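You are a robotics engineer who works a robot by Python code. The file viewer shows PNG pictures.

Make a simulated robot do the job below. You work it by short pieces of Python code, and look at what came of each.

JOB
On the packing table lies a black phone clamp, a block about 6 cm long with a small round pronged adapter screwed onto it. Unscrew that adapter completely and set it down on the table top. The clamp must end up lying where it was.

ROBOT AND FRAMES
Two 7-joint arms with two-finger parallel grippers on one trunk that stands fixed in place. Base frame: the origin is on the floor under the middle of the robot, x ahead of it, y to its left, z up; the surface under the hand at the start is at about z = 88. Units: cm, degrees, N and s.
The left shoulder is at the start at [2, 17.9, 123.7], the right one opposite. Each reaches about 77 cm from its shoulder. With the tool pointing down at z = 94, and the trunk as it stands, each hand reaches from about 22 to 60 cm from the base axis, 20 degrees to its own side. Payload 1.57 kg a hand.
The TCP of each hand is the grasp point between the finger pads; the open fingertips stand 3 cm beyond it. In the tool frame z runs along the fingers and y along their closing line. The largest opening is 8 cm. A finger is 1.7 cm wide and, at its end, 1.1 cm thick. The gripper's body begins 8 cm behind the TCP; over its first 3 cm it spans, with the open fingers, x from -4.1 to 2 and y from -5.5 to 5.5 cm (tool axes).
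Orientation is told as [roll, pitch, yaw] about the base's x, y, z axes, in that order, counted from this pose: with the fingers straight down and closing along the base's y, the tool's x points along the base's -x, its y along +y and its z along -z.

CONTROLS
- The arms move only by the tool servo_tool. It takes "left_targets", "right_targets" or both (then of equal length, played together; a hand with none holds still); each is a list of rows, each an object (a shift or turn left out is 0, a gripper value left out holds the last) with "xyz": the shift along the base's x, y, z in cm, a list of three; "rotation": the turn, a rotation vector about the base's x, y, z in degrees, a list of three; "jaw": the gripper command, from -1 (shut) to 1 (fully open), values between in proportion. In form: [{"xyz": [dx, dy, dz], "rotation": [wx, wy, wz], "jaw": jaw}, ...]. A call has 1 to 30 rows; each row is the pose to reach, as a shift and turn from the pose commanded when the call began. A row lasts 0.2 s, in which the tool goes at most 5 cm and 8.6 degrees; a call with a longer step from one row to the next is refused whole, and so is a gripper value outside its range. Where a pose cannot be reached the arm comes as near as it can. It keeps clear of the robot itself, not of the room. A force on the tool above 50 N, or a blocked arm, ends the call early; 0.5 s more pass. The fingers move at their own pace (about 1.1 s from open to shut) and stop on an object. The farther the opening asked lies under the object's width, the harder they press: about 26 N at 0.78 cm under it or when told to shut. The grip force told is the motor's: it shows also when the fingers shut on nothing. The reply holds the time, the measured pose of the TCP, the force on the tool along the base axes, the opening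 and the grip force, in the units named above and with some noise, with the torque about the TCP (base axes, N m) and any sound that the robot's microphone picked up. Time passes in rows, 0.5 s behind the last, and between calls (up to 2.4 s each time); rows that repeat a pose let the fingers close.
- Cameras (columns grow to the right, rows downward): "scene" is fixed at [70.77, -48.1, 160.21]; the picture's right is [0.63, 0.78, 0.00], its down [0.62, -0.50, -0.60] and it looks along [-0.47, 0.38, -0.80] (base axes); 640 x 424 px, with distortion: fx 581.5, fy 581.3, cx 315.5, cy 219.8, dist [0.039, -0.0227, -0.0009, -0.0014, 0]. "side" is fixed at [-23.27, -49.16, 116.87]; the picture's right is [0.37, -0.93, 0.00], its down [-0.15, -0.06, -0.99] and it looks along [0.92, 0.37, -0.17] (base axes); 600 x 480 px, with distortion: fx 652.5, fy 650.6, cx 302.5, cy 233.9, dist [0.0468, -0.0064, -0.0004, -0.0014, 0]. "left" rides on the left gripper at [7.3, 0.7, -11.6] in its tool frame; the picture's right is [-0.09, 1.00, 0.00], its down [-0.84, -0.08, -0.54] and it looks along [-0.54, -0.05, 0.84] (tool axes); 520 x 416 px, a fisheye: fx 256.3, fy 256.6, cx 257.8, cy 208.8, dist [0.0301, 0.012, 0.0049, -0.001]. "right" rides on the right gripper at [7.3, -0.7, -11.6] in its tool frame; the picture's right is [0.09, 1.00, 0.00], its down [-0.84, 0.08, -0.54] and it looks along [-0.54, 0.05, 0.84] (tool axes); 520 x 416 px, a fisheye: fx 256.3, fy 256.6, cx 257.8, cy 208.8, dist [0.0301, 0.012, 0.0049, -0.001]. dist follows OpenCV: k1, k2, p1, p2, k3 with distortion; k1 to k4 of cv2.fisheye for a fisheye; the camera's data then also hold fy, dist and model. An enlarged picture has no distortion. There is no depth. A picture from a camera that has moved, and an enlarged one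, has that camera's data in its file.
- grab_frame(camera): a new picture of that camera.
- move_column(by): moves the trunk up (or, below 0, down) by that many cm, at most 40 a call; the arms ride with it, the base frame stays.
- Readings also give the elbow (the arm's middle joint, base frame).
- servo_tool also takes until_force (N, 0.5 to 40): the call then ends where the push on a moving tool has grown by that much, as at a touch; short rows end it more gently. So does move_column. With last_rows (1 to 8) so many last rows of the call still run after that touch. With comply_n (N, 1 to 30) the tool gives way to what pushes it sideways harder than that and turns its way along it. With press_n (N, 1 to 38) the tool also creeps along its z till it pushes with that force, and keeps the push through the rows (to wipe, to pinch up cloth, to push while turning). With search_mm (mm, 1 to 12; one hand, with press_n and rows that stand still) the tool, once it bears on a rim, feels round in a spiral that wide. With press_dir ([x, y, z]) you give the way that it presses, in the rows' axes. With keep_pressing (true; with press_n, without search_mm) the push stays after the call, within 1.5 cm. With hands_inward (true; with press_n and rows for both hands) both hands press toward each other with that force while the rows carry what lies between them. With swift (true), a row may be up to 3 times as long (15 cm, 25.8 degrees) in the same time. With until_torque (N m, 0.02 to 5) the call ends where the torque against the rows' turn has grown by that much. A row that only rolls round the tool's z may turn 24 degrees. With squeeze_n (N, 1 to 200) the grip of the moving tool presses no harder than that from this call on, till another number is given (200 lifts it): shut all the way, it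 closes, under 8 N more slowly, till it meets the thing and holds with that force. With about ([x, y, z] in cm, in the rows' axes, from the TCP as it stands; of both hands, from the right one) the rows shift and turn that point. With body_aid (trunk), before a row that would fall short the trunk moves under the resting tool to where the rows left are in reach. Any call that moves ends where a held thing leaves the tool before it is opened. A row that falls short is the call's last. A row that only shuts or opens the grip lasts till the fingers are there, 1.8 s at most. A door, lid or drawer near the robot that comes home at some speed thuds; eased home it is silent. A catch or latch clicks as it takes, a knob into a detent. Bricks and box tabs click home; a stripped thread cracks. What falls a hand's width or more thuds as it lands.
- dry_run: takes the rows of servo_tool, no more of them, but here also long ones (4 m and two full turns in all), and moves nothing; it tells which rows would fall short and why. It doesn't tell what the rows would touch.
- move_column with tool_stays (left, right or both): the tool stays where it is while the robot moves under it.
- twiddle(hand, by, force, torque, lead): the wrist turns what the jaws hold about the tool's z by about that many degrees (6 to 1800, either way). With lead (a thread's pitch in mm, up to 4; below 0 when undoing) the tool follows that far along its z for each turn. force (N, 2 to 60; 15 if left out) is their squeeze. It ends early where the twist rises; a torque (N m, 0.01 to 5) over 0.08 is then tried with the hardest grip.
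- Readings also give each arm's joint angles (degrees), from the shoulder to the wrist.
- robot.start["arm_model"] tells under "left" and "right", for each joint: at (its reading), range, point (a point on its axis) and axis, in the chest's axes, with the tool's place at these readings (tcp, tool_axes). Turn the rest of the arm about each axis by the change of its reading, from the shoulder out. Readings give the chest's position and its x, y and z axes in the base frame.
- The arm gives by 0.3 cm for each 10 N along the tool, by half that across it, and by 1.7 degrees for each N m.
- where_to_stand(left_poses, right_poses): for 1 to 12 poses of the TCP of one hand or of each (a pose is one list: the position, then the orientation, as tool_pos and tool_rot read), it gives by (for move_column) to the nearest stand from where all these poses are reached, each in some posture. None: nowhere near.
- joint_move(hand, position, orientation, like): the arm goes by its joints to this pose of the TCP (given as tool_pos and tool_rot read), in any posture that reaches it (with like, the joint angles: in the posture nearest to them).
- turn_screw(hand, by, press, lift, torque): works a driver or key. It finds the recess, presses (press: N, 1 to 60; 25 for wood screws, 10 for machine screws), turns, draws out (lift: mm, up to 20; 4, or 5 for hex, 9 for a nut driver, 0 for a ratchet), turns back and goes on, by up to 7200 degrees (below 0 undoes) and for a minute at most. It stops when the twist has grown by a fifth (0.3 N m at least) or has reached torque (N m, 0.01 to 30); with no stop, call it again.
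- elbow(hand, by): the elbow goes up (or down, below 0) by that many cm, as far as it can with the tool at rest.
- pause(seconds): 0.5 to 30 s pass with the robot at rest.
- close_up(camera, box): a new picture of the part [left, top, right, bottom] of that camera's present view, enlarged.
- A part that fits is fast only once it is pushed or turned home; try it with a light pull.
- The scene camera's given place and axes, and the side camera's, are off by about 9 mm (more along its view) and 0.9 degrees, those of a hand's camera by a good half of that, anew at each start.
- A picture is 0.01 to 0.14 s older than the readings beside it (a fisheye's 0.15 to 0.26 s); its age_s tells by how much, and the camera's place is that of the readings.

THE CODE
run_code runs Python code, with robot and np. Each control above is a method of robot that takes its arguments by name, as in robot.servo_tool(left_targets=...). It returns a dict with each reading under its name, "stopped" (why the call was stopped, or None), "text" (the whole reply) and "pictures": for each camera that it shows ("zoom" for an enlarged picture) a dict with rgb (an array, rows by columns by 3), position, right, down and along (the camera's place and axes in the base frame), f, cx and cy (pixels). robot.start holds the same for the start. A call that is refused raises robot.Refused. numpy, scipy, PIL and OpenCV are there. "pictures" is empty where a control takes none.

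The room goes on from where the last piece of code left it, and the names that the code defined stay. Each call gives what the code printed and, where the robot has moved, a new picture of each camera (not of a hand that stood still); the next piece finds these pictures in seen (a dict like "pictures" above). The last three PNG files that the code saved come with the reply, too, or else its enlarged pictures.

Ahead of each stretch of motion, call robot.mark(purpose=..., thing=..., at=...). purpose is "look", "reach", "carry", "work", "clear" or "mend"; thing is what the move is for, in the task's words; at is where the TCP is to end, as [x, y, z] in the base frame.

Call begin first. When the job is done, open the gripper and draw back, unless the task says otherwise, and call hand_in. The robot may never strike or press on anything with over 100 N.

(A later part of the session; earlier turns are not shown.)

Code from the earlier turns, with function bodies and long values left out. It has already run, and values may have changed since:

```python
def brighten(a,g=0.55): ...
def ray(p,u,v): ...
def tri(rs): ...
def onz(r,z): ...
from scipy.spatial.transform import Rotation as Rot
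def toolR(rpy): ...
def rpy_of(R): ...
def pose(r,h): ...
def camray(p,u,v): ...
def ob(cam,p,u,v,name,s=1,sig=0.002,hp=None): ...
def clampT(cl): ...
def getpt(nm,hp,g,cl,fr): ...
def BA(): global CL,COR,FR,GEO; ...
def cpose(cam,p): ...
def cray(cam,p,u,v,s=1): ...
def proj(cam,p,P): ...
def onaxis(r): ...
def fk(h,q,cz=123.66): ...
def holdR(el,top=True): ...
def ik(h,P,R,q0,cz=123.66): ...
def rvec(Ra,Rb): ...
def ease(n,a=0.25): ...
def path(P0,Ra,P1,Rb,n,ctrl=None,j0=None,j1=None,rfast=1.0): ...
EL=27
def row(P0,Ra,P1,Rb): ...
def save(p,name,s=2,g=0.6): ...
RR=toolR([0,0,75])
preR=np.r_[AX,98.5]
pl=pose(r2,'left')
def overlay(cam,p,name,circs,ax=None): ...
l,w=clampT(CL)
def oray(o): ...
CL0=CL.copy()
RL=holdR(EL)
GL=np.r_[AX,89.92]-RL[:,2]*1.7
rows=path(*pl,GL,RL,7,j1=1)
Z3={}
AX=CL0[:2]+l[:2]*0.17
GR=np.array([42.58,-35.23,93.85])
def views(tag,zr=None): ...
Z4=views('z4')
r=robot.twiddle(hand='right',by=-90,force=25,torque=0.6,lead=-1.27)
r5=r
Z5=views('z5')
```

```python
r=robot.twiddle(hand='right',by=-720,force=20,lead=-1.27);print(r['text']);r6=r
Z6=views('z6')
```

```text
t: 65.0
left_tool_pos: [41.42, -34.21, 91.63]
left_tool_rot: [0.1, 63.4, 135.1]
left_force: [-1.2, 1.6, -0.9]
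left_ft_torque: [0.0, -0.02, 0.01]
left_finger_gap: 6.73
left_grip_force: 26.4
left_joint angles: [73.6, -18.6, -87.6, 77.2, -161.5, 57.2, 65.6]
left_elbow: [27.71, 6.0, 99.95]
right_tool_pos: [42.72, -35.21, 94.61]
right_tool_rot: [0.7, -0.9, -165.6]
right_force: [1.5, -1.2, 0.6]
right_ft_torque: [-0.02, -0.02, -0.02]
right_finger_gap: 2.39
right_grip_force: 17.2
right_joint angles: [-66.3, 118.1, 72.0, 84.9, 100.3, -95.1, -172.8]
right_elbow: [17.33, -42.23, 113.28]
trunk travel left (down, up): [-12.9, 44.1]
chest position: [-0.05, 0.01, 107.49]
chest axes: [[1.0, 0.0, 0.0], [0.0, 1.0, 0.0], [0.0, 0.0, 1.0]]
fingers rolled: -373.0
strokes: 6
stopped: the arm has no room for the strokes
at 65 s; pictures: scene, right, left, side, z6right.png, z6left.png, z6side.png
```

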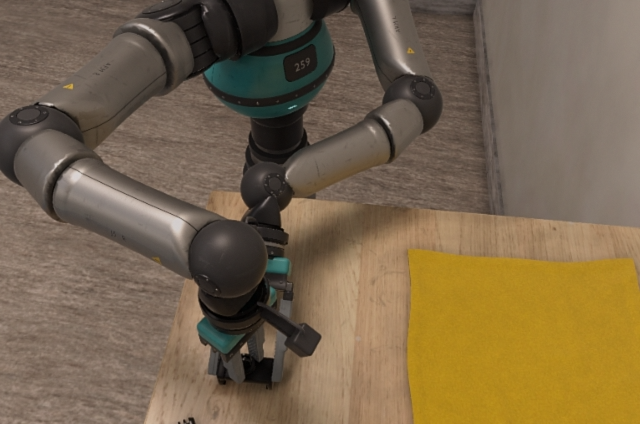

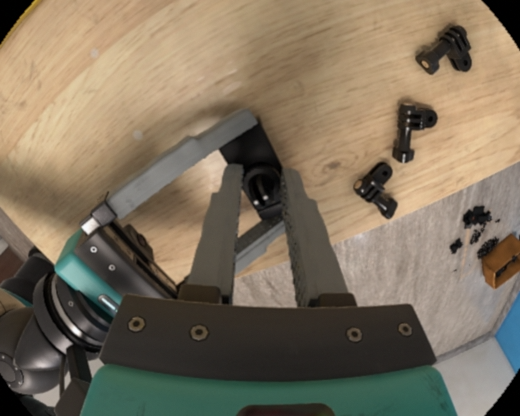

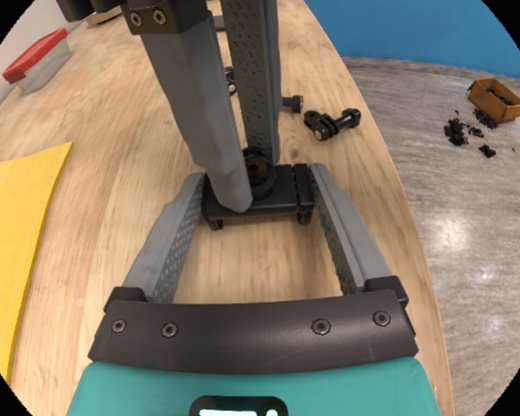

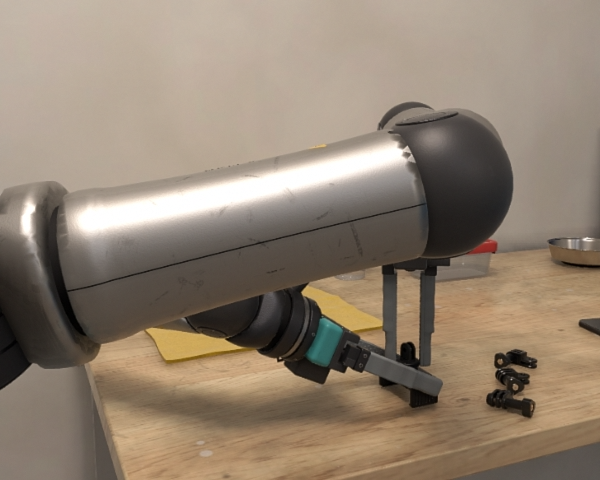

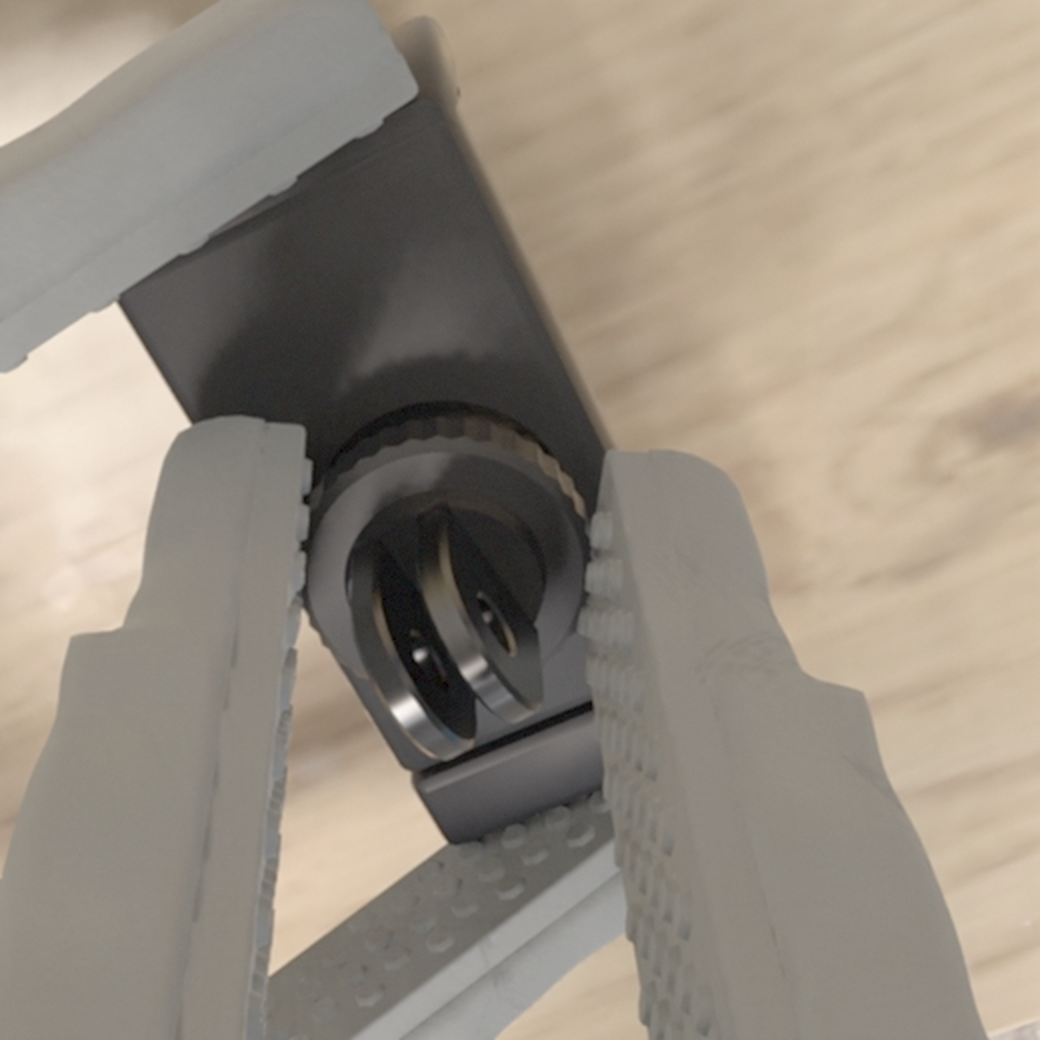

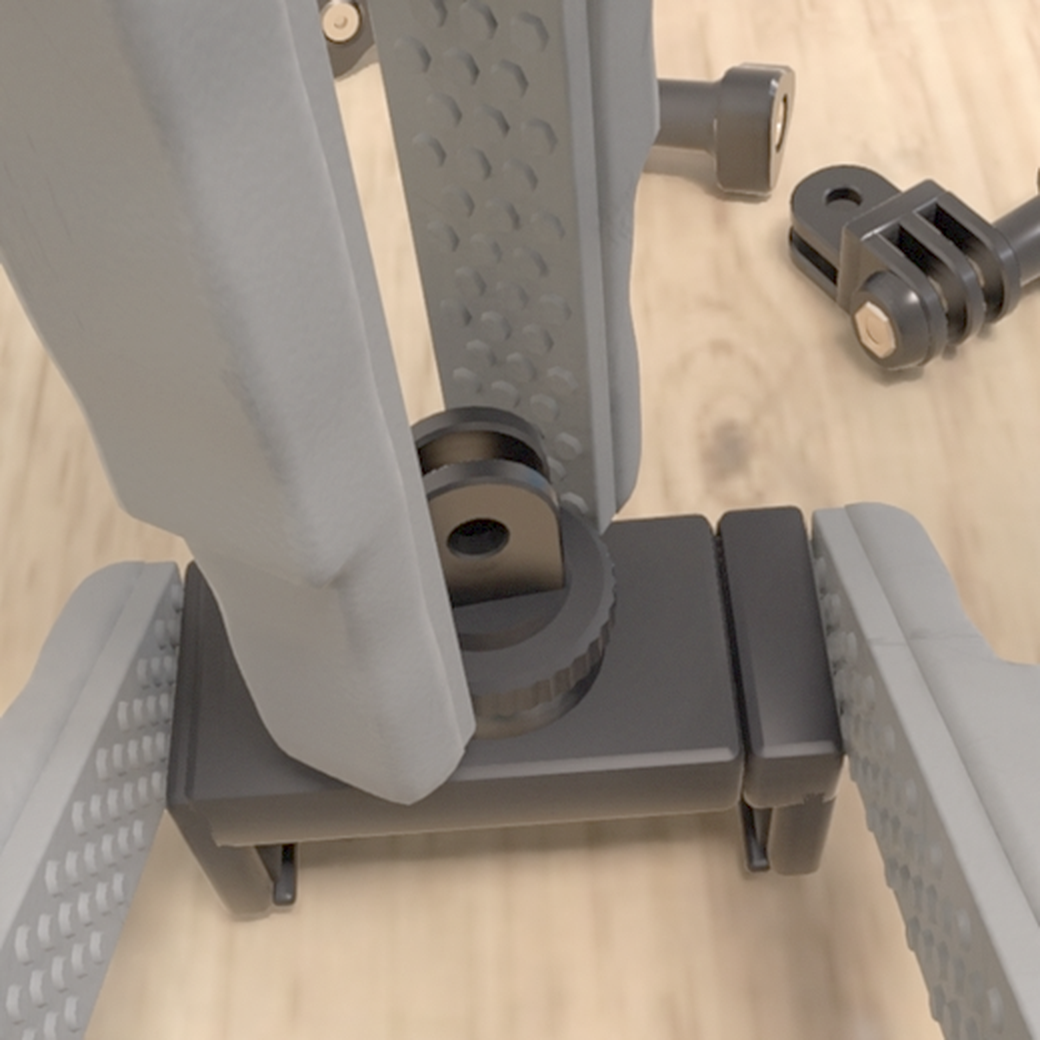

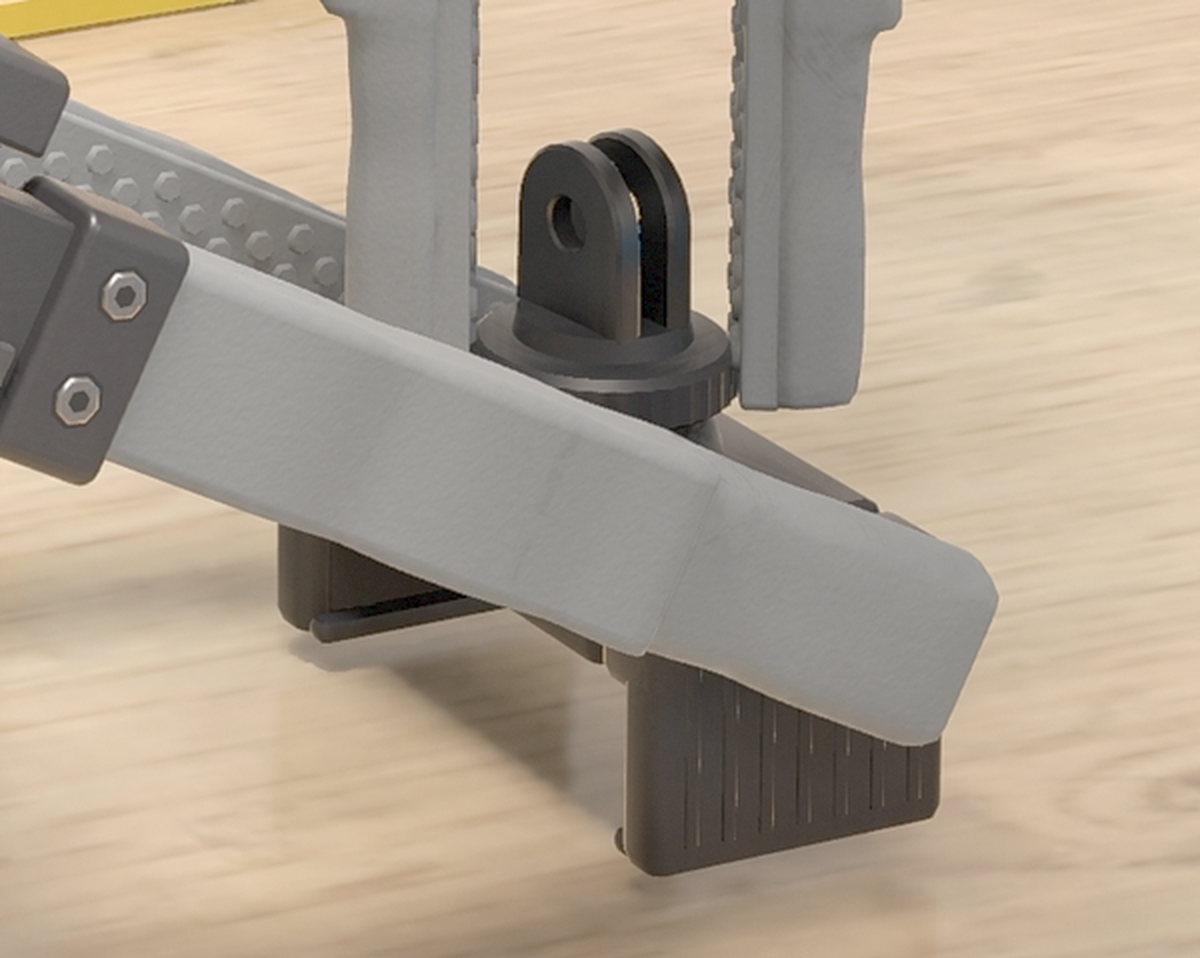

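```python
pr=pose(r6,'right');pl=pose(r6,'left')
robot.mark(purpose='mend',thing='phone clamp and pronged adapter',at=[42.55,-35.3,93.95])
JO=-0.14
n=10; s=ease(n,0.15)
zt=-pr[1][:,2]
rowsR=[{'jaw':JO}]+[{'xyz':[0,0,float(-0.5*k)],'rotation':list(map(float,-190*k*zt)),'jaw':JO} for k in s]
rowsL=[{'xyz':[0,0,0]}]+[{'xyz':[0,0,float(-0.3*min(1,2*k))]} for k in s]
print(robot.dry_run(left_targets=rowsL,right_targets=rowsR)['text'])
try:
    r=robot.servo_tool(left_targets=rowsL,right_targets=rowsR);print(r['text']);r7=r
    Z7=views('z7')
except robot.Refused as e: print('refused',e)
```

```text
every row is in reach
t: 67.9
left_tool_pos: [41.4, -34.28, 91.37]
left_tool_rot: [0.1, 63.4, 135.1]
left_force: [-0.6, -0.6, -0.9]
left_ft_torque: [-0.01, 0.03, 0.02]
left_finger_gap: 6.73
left_grip_force: 26.2
left_joint angles: [76.0, -18.5, -90.2, 77.0, -160.2, 56.0, 68.7]
left_elbow: [27.86, 6.19, 101.15]
right_tool_pos: [42.75, -35.4, 94.18]
right_tool_rot: [-1.1, 0.6, 4.5]
right_force: [-0.7, 0.3, 0.0]
right_ft_torque: [-0.01, -0.03, -0.01]
right_finger_gap: 3.49
right_grip_force: 0.1
right_joint angles: [-42.9, 128.3, 32.4, 85.3, 118.2, -77.7, 11.5]
right_elbow: [16.52, -39.99, 119.79]
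left joints allow a turn about the tool's z of: [270.0, -110.0]
right joints allow a turn about the tool's z of: [170.0, -190.0]
trunk travel left (down, up): [-12.9, 44.1]
chest position: [-0.05, 0.02, 107.49]
chest axes: [[1.0, 0.0, 0.0], [0.0, 1.0, -0.0001], [0.0, 0.0001, 1.0]]
at 68 s; pictures: scene, right, side, z7right.png, z7left.png, z7side.png
```

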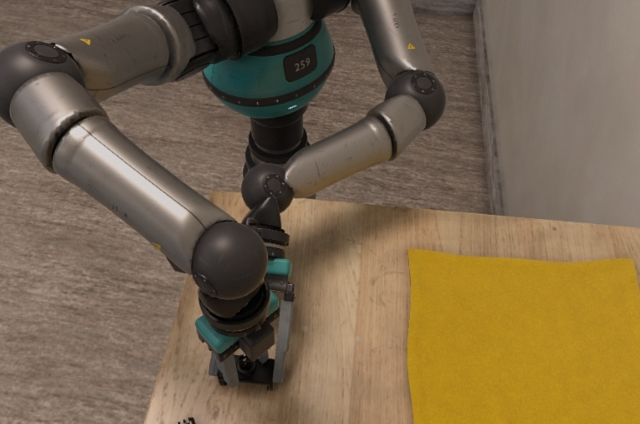

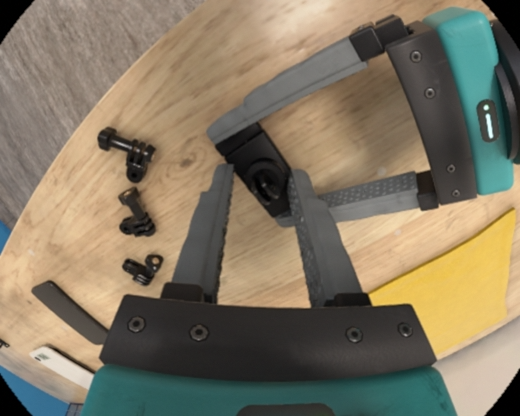

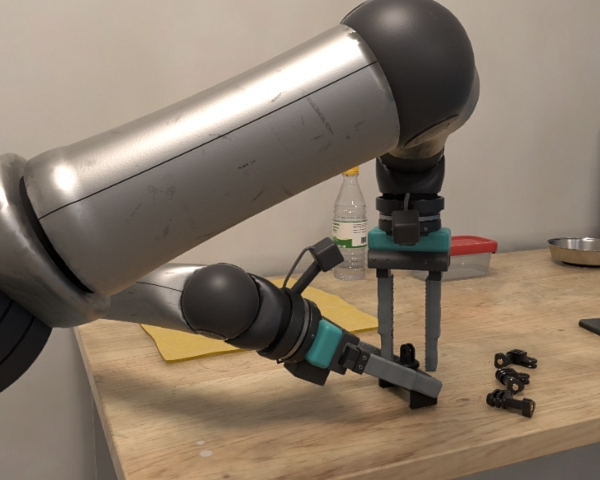

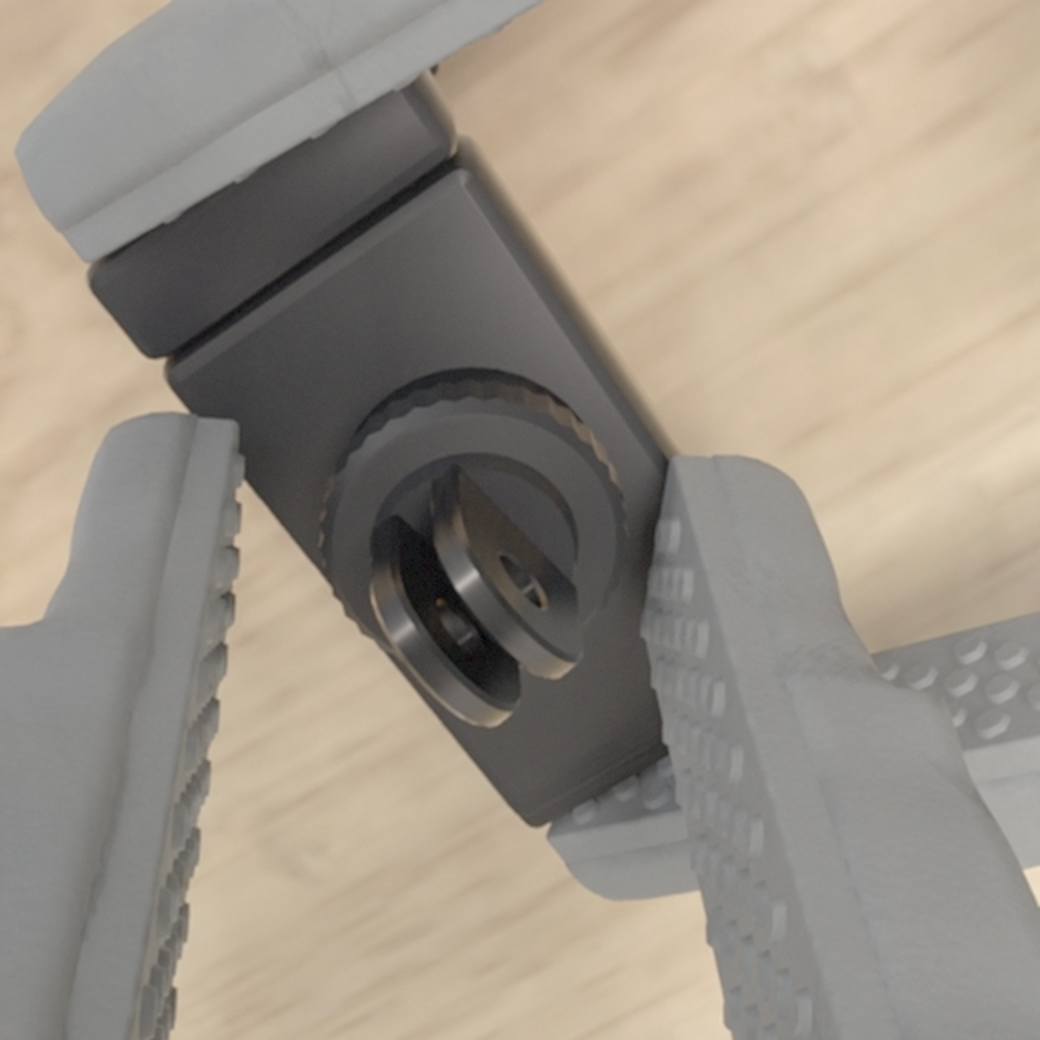

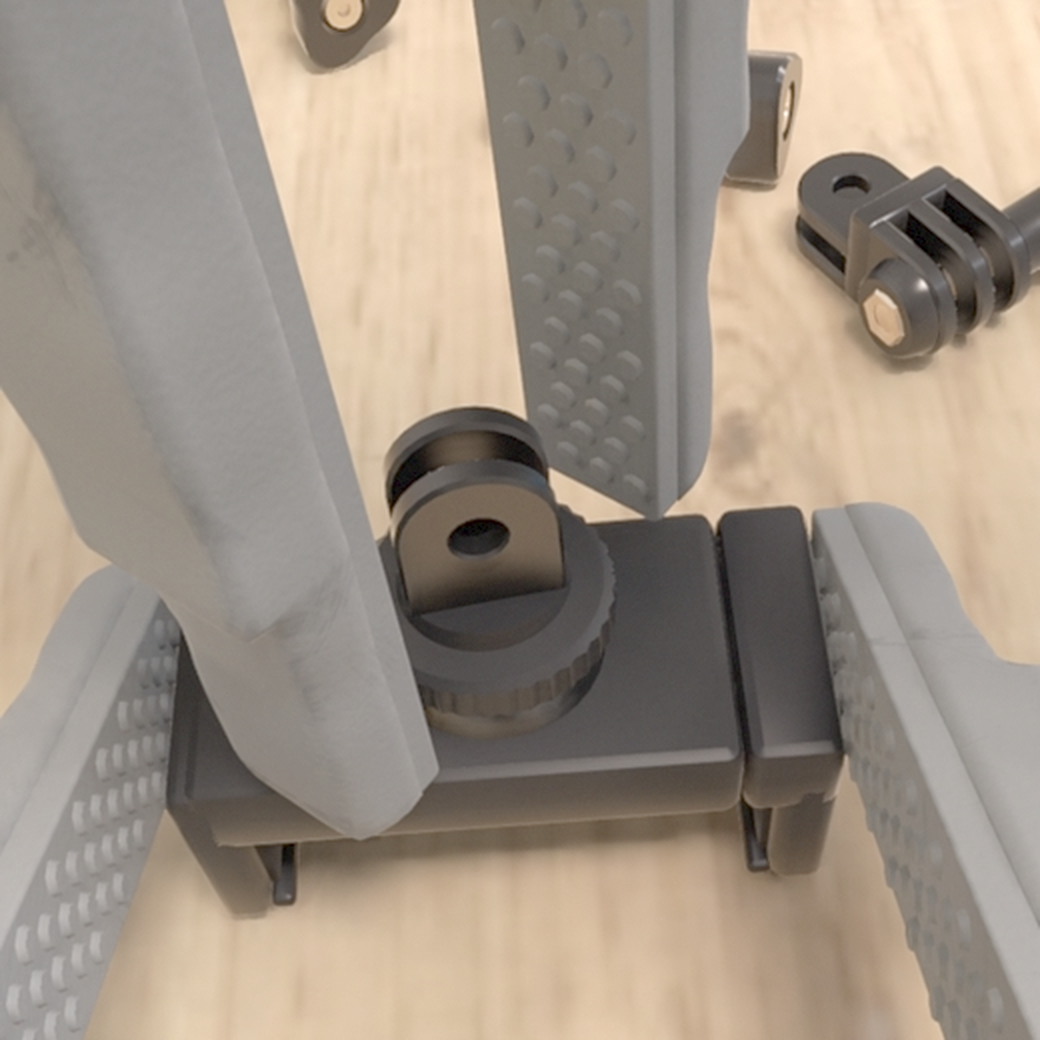

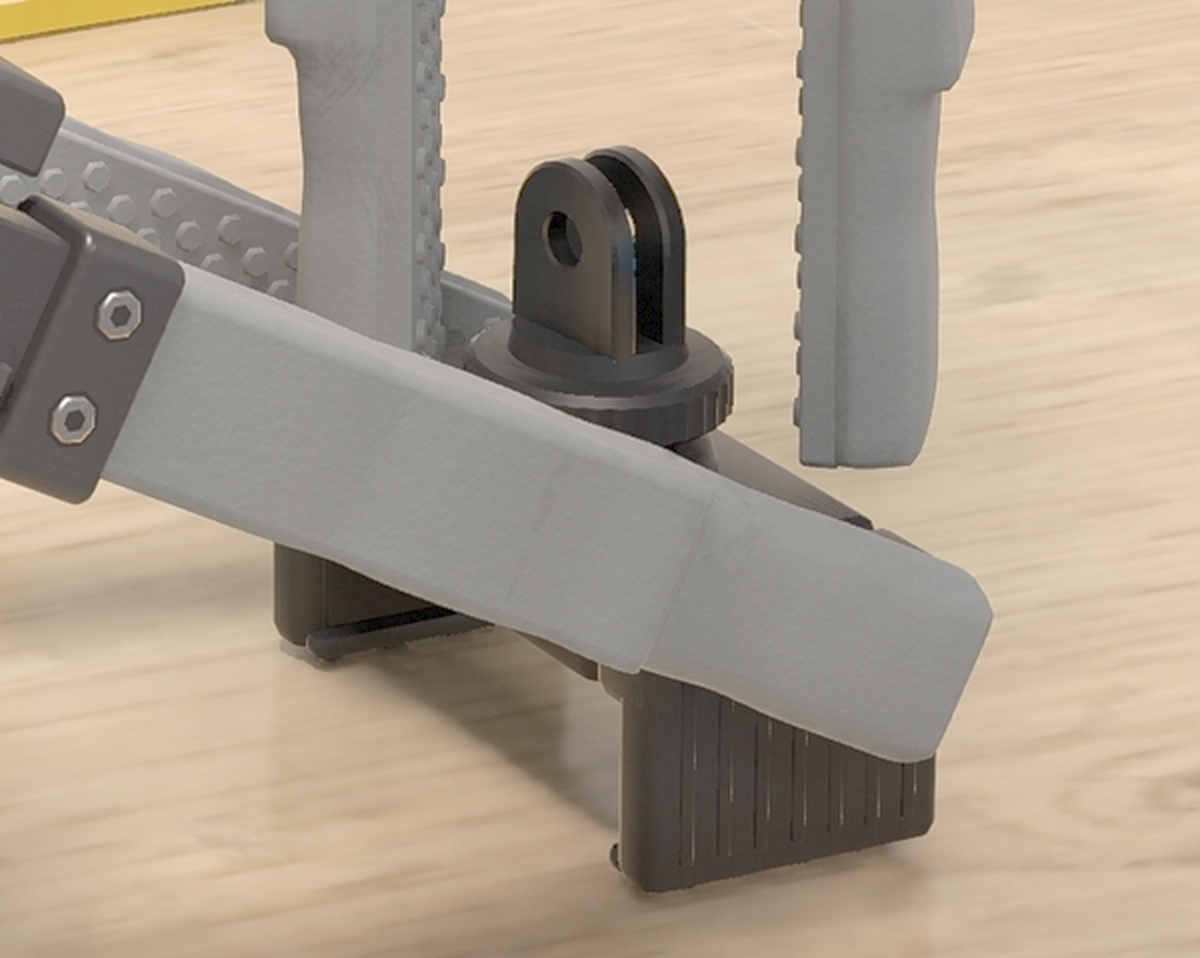

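```python
pr=pose(r7,'right')
c,e=tri([cray('side',Z7['side'],598,380,2),cray('right',Z7['right'],474,537,2)]);print(c,e,pr[1].T@(c-pr[0]))
t,e=tri([cray('side',Z7['side'],801,466,2),cray('right',Z7['right'],238,421,2)]);print(t,e,pr[1].T@(t-pr[0]))
p5=pose(r5,'right')
c5,e=tri([cray('side',Z5['side'],586,403,2),cray('right',Z5['right'],449,556,2)]);print(c5,e,p5[1].T@(c5-p5[0]))
p6=pose(r6,'right')
c6,e=tri([cray('side',Z6['side'],604,361,2),cray('right',Z6['right'],447,565,2)]);print(c6,e,p6[1].T@(c6-p6[0]))
for cam in ['right','side','left']: overlay(cam,Z7[cam],f'o{cam}.png',[(1.25,c[2],(255,0,0)),(1.25,c[2]-.4,(0,255,0))],c[:2])
```

```text
[ 42.54 -35.26  91.75] [0.06, 0.06] [0.173 0.203 2.429]
[ 42.01 -37.31  91.37] [0.04, 0.04] [ 0.858 -1.792  2.854]
[ 42.33 -35.22  91.59] [0.03, 0.03] [-0.128  0.027  2.279]
[ 42.43 -35.4   91.99] [0.01, 0.01] [-0.287  0.08   2.626]
at 68 s; pictures: oright.png, oside.png, oleft.png
```

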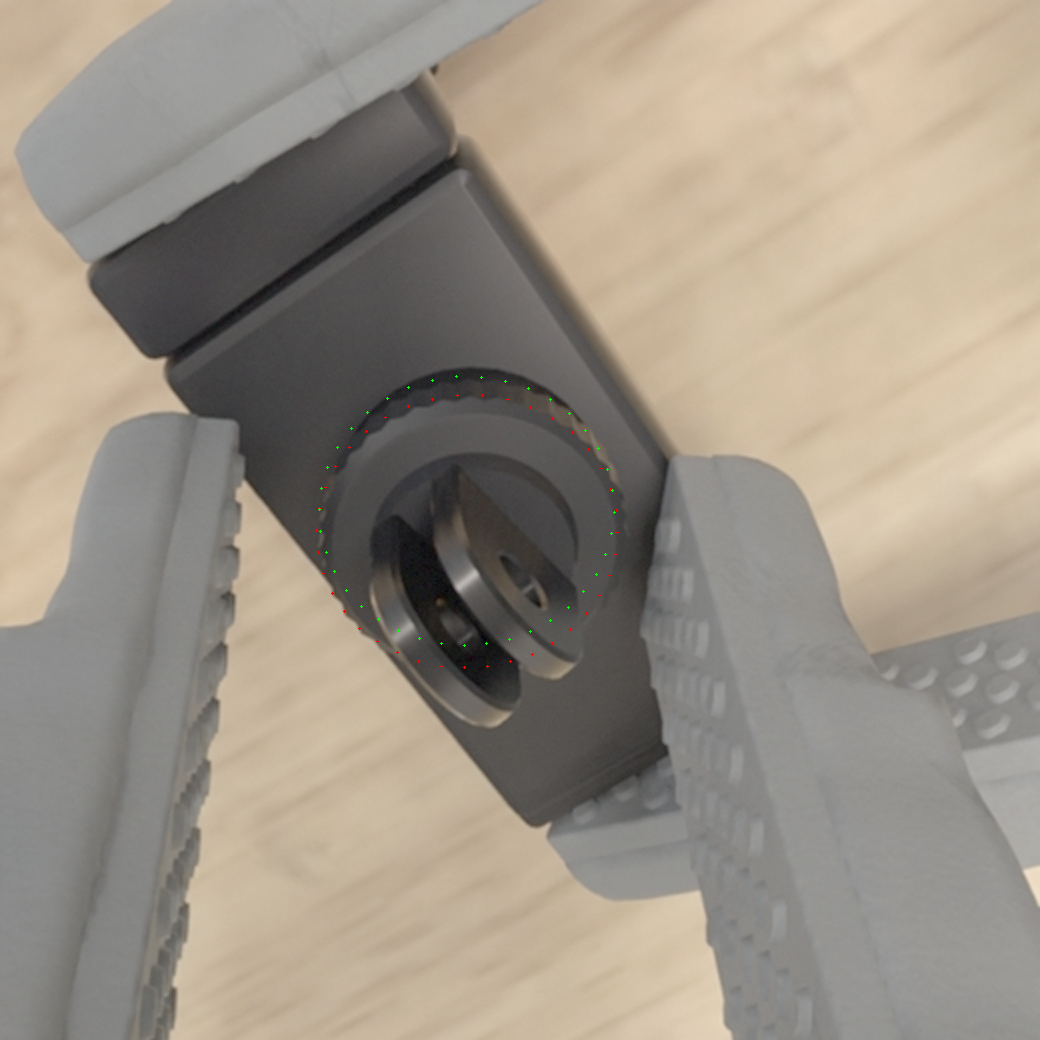

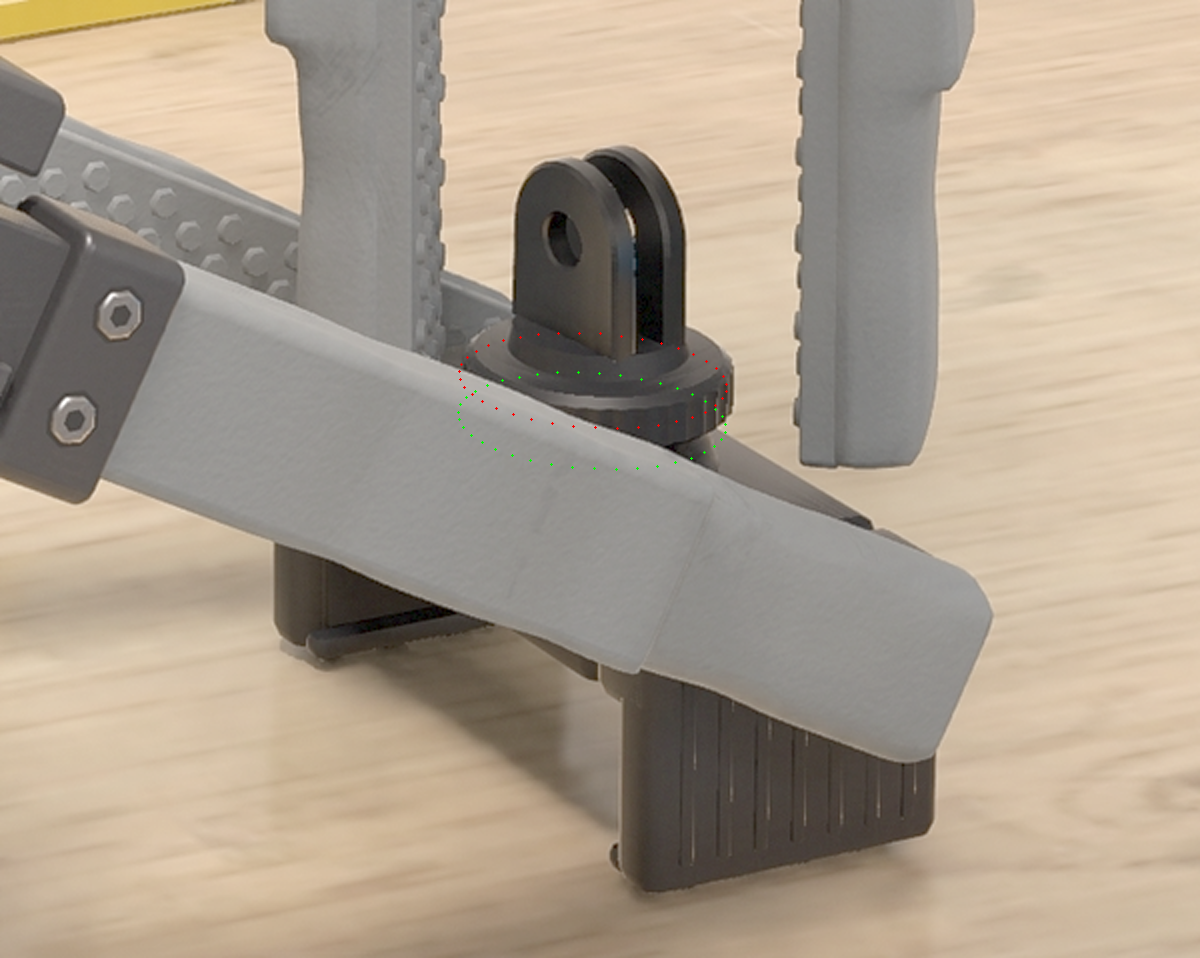

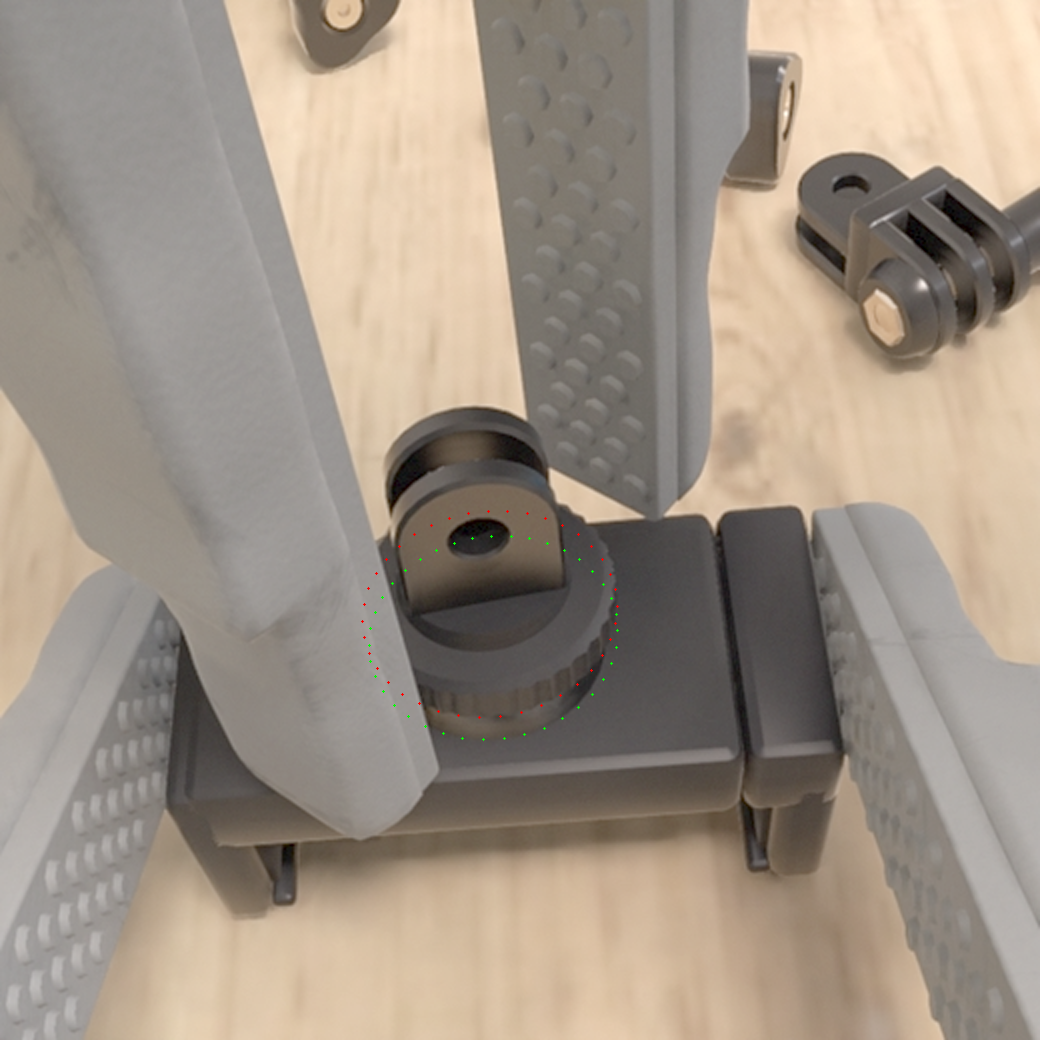

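```python
robot.mark(purpose='work',thing='pronged adapter',at=[42.58,-35.33,94.2])
r=robot.servo_tool(left_targets=[{'xyz':[0,0,-0.1]}]*2,right_targets=[{'xyz':[-0.17,0.07,-0.2],'rotation':[1.7,0,0],'jaw':JO},{'xyz':[-0.17,0.07,-0.2],'rotation':[1.7,0,0],'jaw':-1}])
def brief(r):
    print('t',r['t'],r['stopped'])
    for h in ('left','right'): print(' ',h,r[h+'_tool_pos'],r[h+'_tool_rot'],'F',r[h+'_force'],r.get(h+'_mean force'),'T',r[h+'_ft_torque'],'gap',r[h+'_finger_gap'],r[h+'_grip_force'],'j7',r[h+'_joint angles'][6])
    for ln in r['text'].split('\n'):
        if 'sound' in ln or 'heard' in ln: print(ln)
brief(r)
UPA=np.array([0.01,-0.01,1]);UPA/=np.linalg.norm(UPA)
PULL=0.15
def stroke():
    s=ease(10,0.15)
    rows=[{'xyz':[0,0,float(0.064*k)],'rotation':list(map(float,180*k*UPA))} for k in s]
    rows.append({'xyz':[0,0,0.064+PULL],'rotation':rows[-1]['rotation']})
    return robot.servo_tool(right_targets=rows)
if r['stopped'] is None and 2.2<r['right_finger_gap']<2.7:
    r=stroke();brief(r);r8=r
Z8=views('z8')
```

```text
t 68.5 None
  left [41.38, -34.27, 91.31] [-0.2, 63.4, 134.9] F [-0.3, 0.7, 2.4] None T [0.08, -0.06, 0.01] gap 6.73 26.7 j7 68.7
  right [42.64, -35.37, 93.98] [0.7, 0.7, 4.6] F [0.3, -0.7, 0.0] None T [-0.03, -0.01, 0.04] gap 2.37 26.3 j7 10.3
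t 71.1 None
  left [41.51, -34.24, 91.34] [-0.4, 63.0, 135.0] F [1.5, -0.6, 4.0] None T [0.22, 0.08, 0.0] gap 6.73 25.8 j7 68.4
  right [42.42, -35.37, 93.95] [-0.1, -0.6, -175.2] F [-0.9, 0.3, -1.9] None T [-0.29, 0.0, 0.03] gap 2.37 26.3 j7 -165.6
at 71 s; pictures: scene, right, side, z8right.png, z8left.png, z8side.png
```

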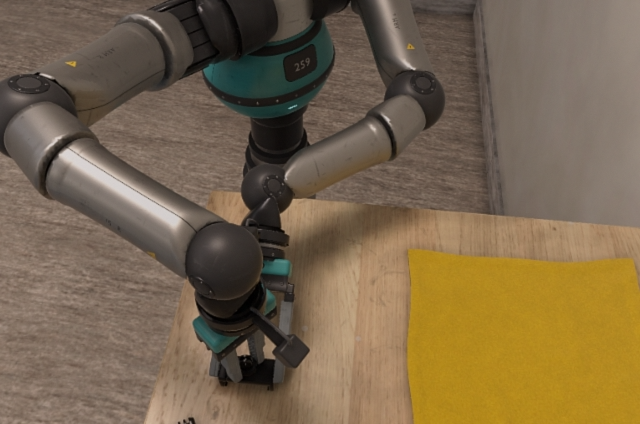

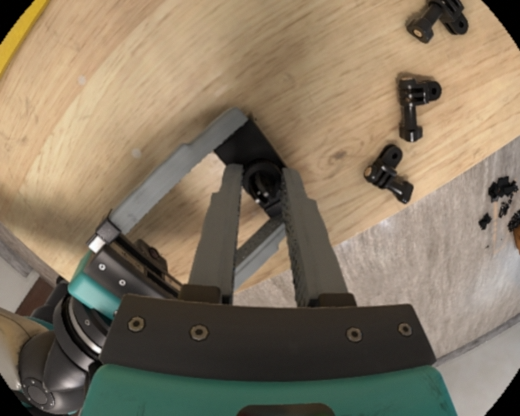

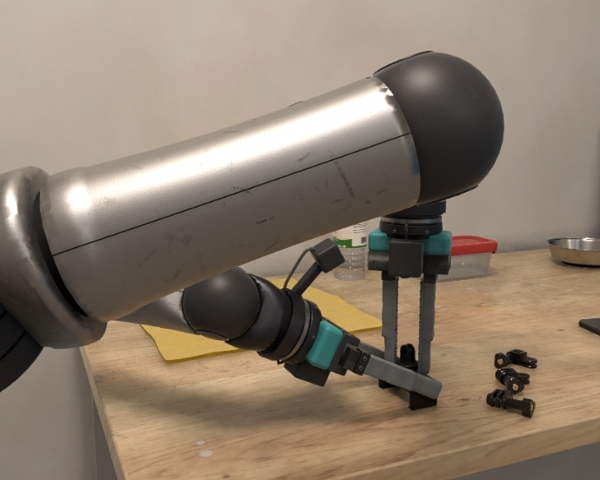

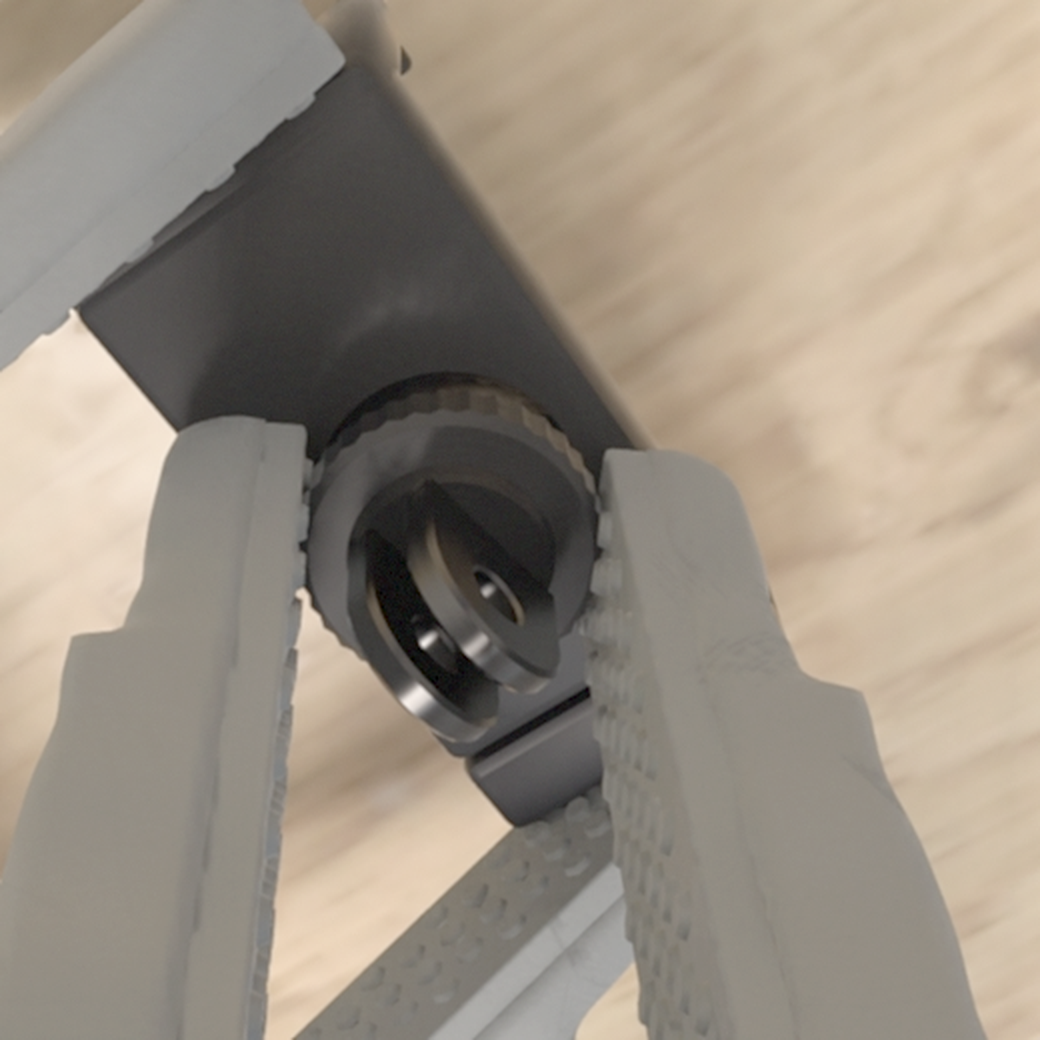

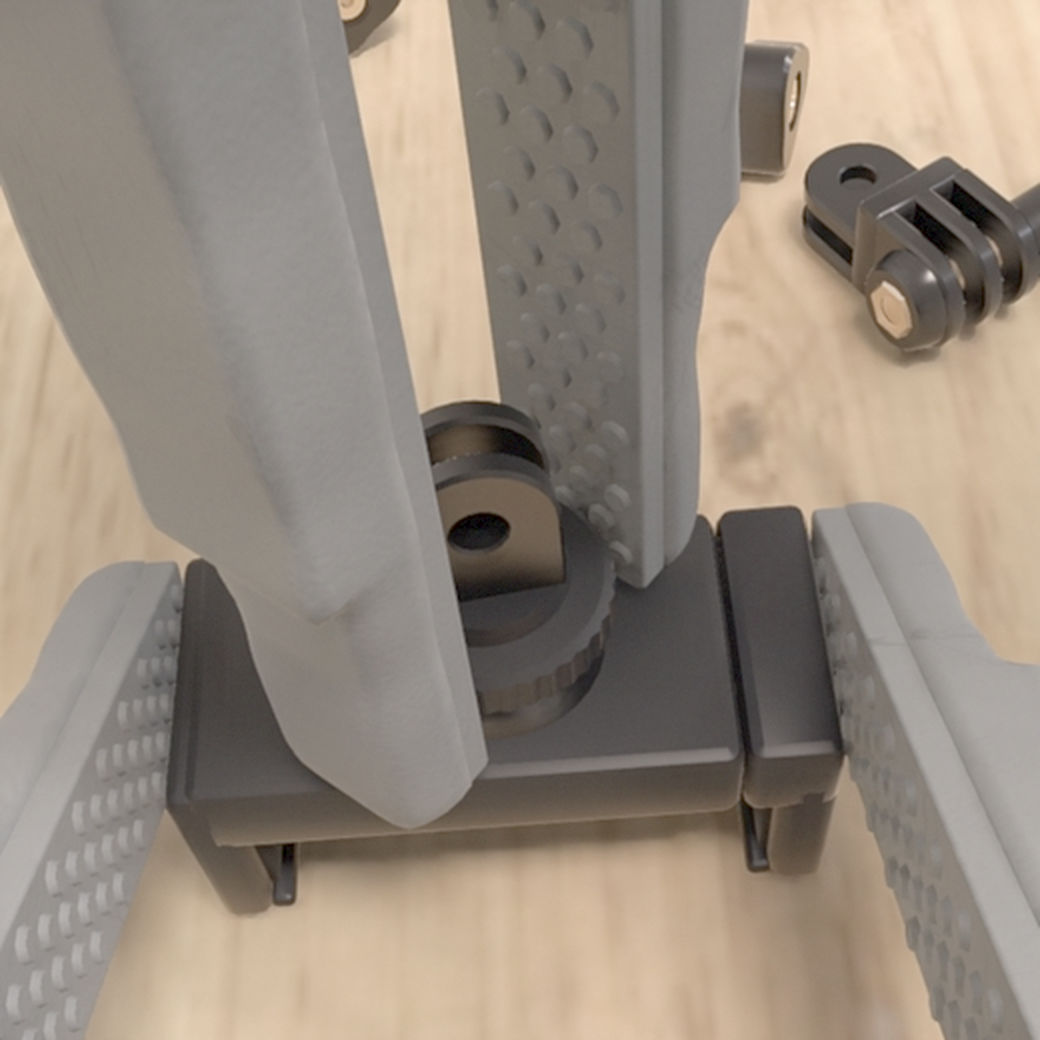

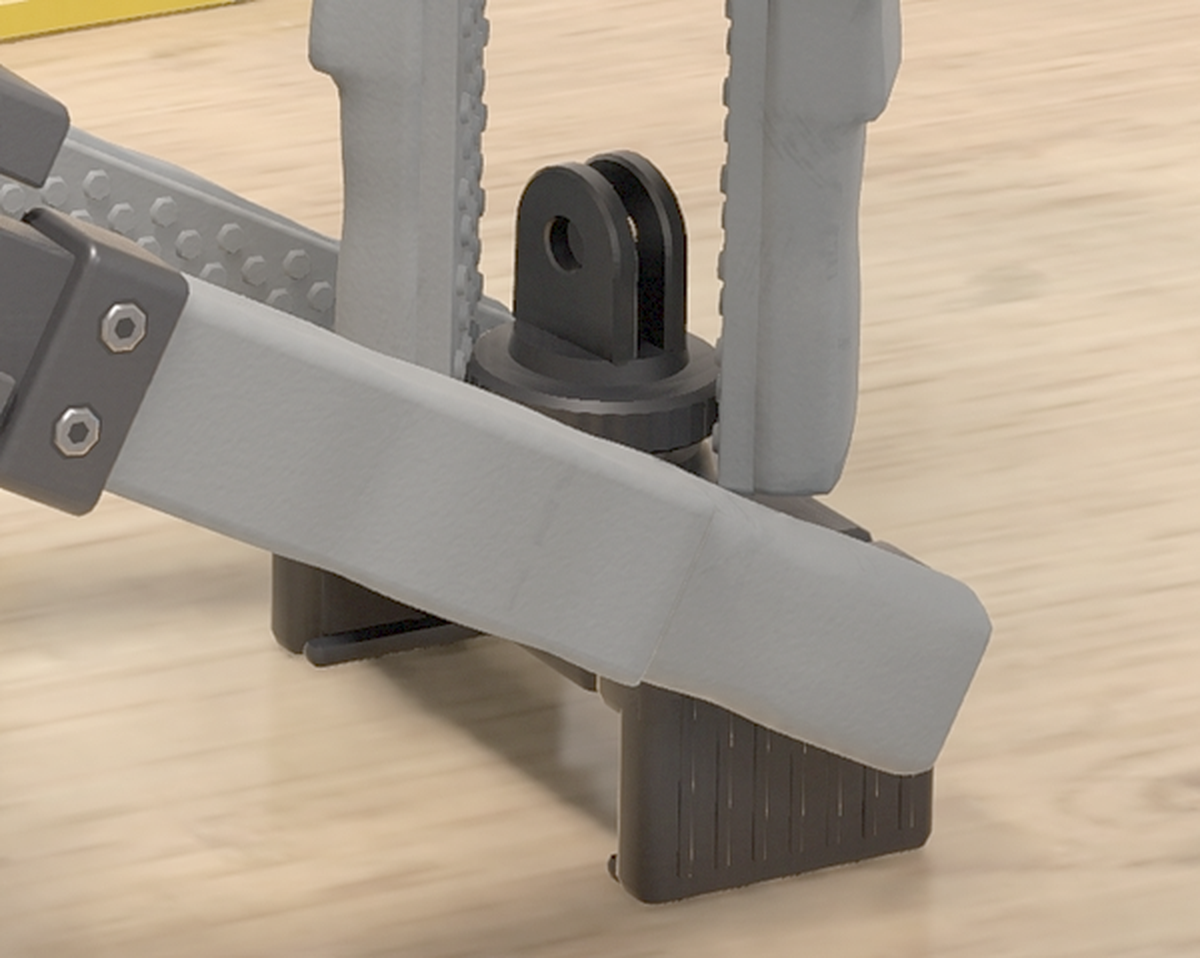

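```python
def cycle(down=PULL,tilt=(0,0,0),shift=(0,0)):
    global UPA
    T=Rot.from_rotvec(np.radians(tilt)); U2=T.apply(UPA)
    def rr(ang,k): return list(map(float,np.degrees((Rot.from_rotvec(np.radians(tilt)*k)*Rot.from_rotvec(np.radians(ang)*UPA)).as_rotvec())))
    A=179.5
    rows=[{'jaw':JO}]
    for k in ease(9,0.12): rows.append({'xyz':[float(shift[0]*k),float(shift[1]*k),float(-down*k)],'rotation':rr(-A*k,k),'jaw':JO})
    rows.append({**rows[-1],'jaw':-1})
    for k in ease(10,0.15): rows.append({'xyz':[shift[0],shift[1],float(-down+0.064*k)],'rotation':rr(-A*(1-k),1),'jaw':-1})
    rows.append({**rows[-1],'xyz':[shift[0],shift[1],-down+0.064+PULL]})
    r=robot.servo_tool(right_targets=rows); UPA=U2; brief(r); return r
r9=cycle(down=0.08,tilt=(-0.6,0,0))
Z9=views('z9')
```

```text
t 76.5 None
  left [41.36, -34.35, 91.29] [-0.4, 63.0, 134.8] F [-1.8, 0.8, 3.7] None T [0.25, 0.13, -0.03] gap 6.73 26.2 j7 68.4
  right [42.47, -35.32, 94.19] [0.2, -0.4, -175.0] F [0.4, 0.3, -1.1] None T [-0.28, -0.08, 0.03] gap 2.37 25.4 j7 -165.1
at 76 s; pictures: scene, side, z9right.png, z9left.png, z9side.png
```

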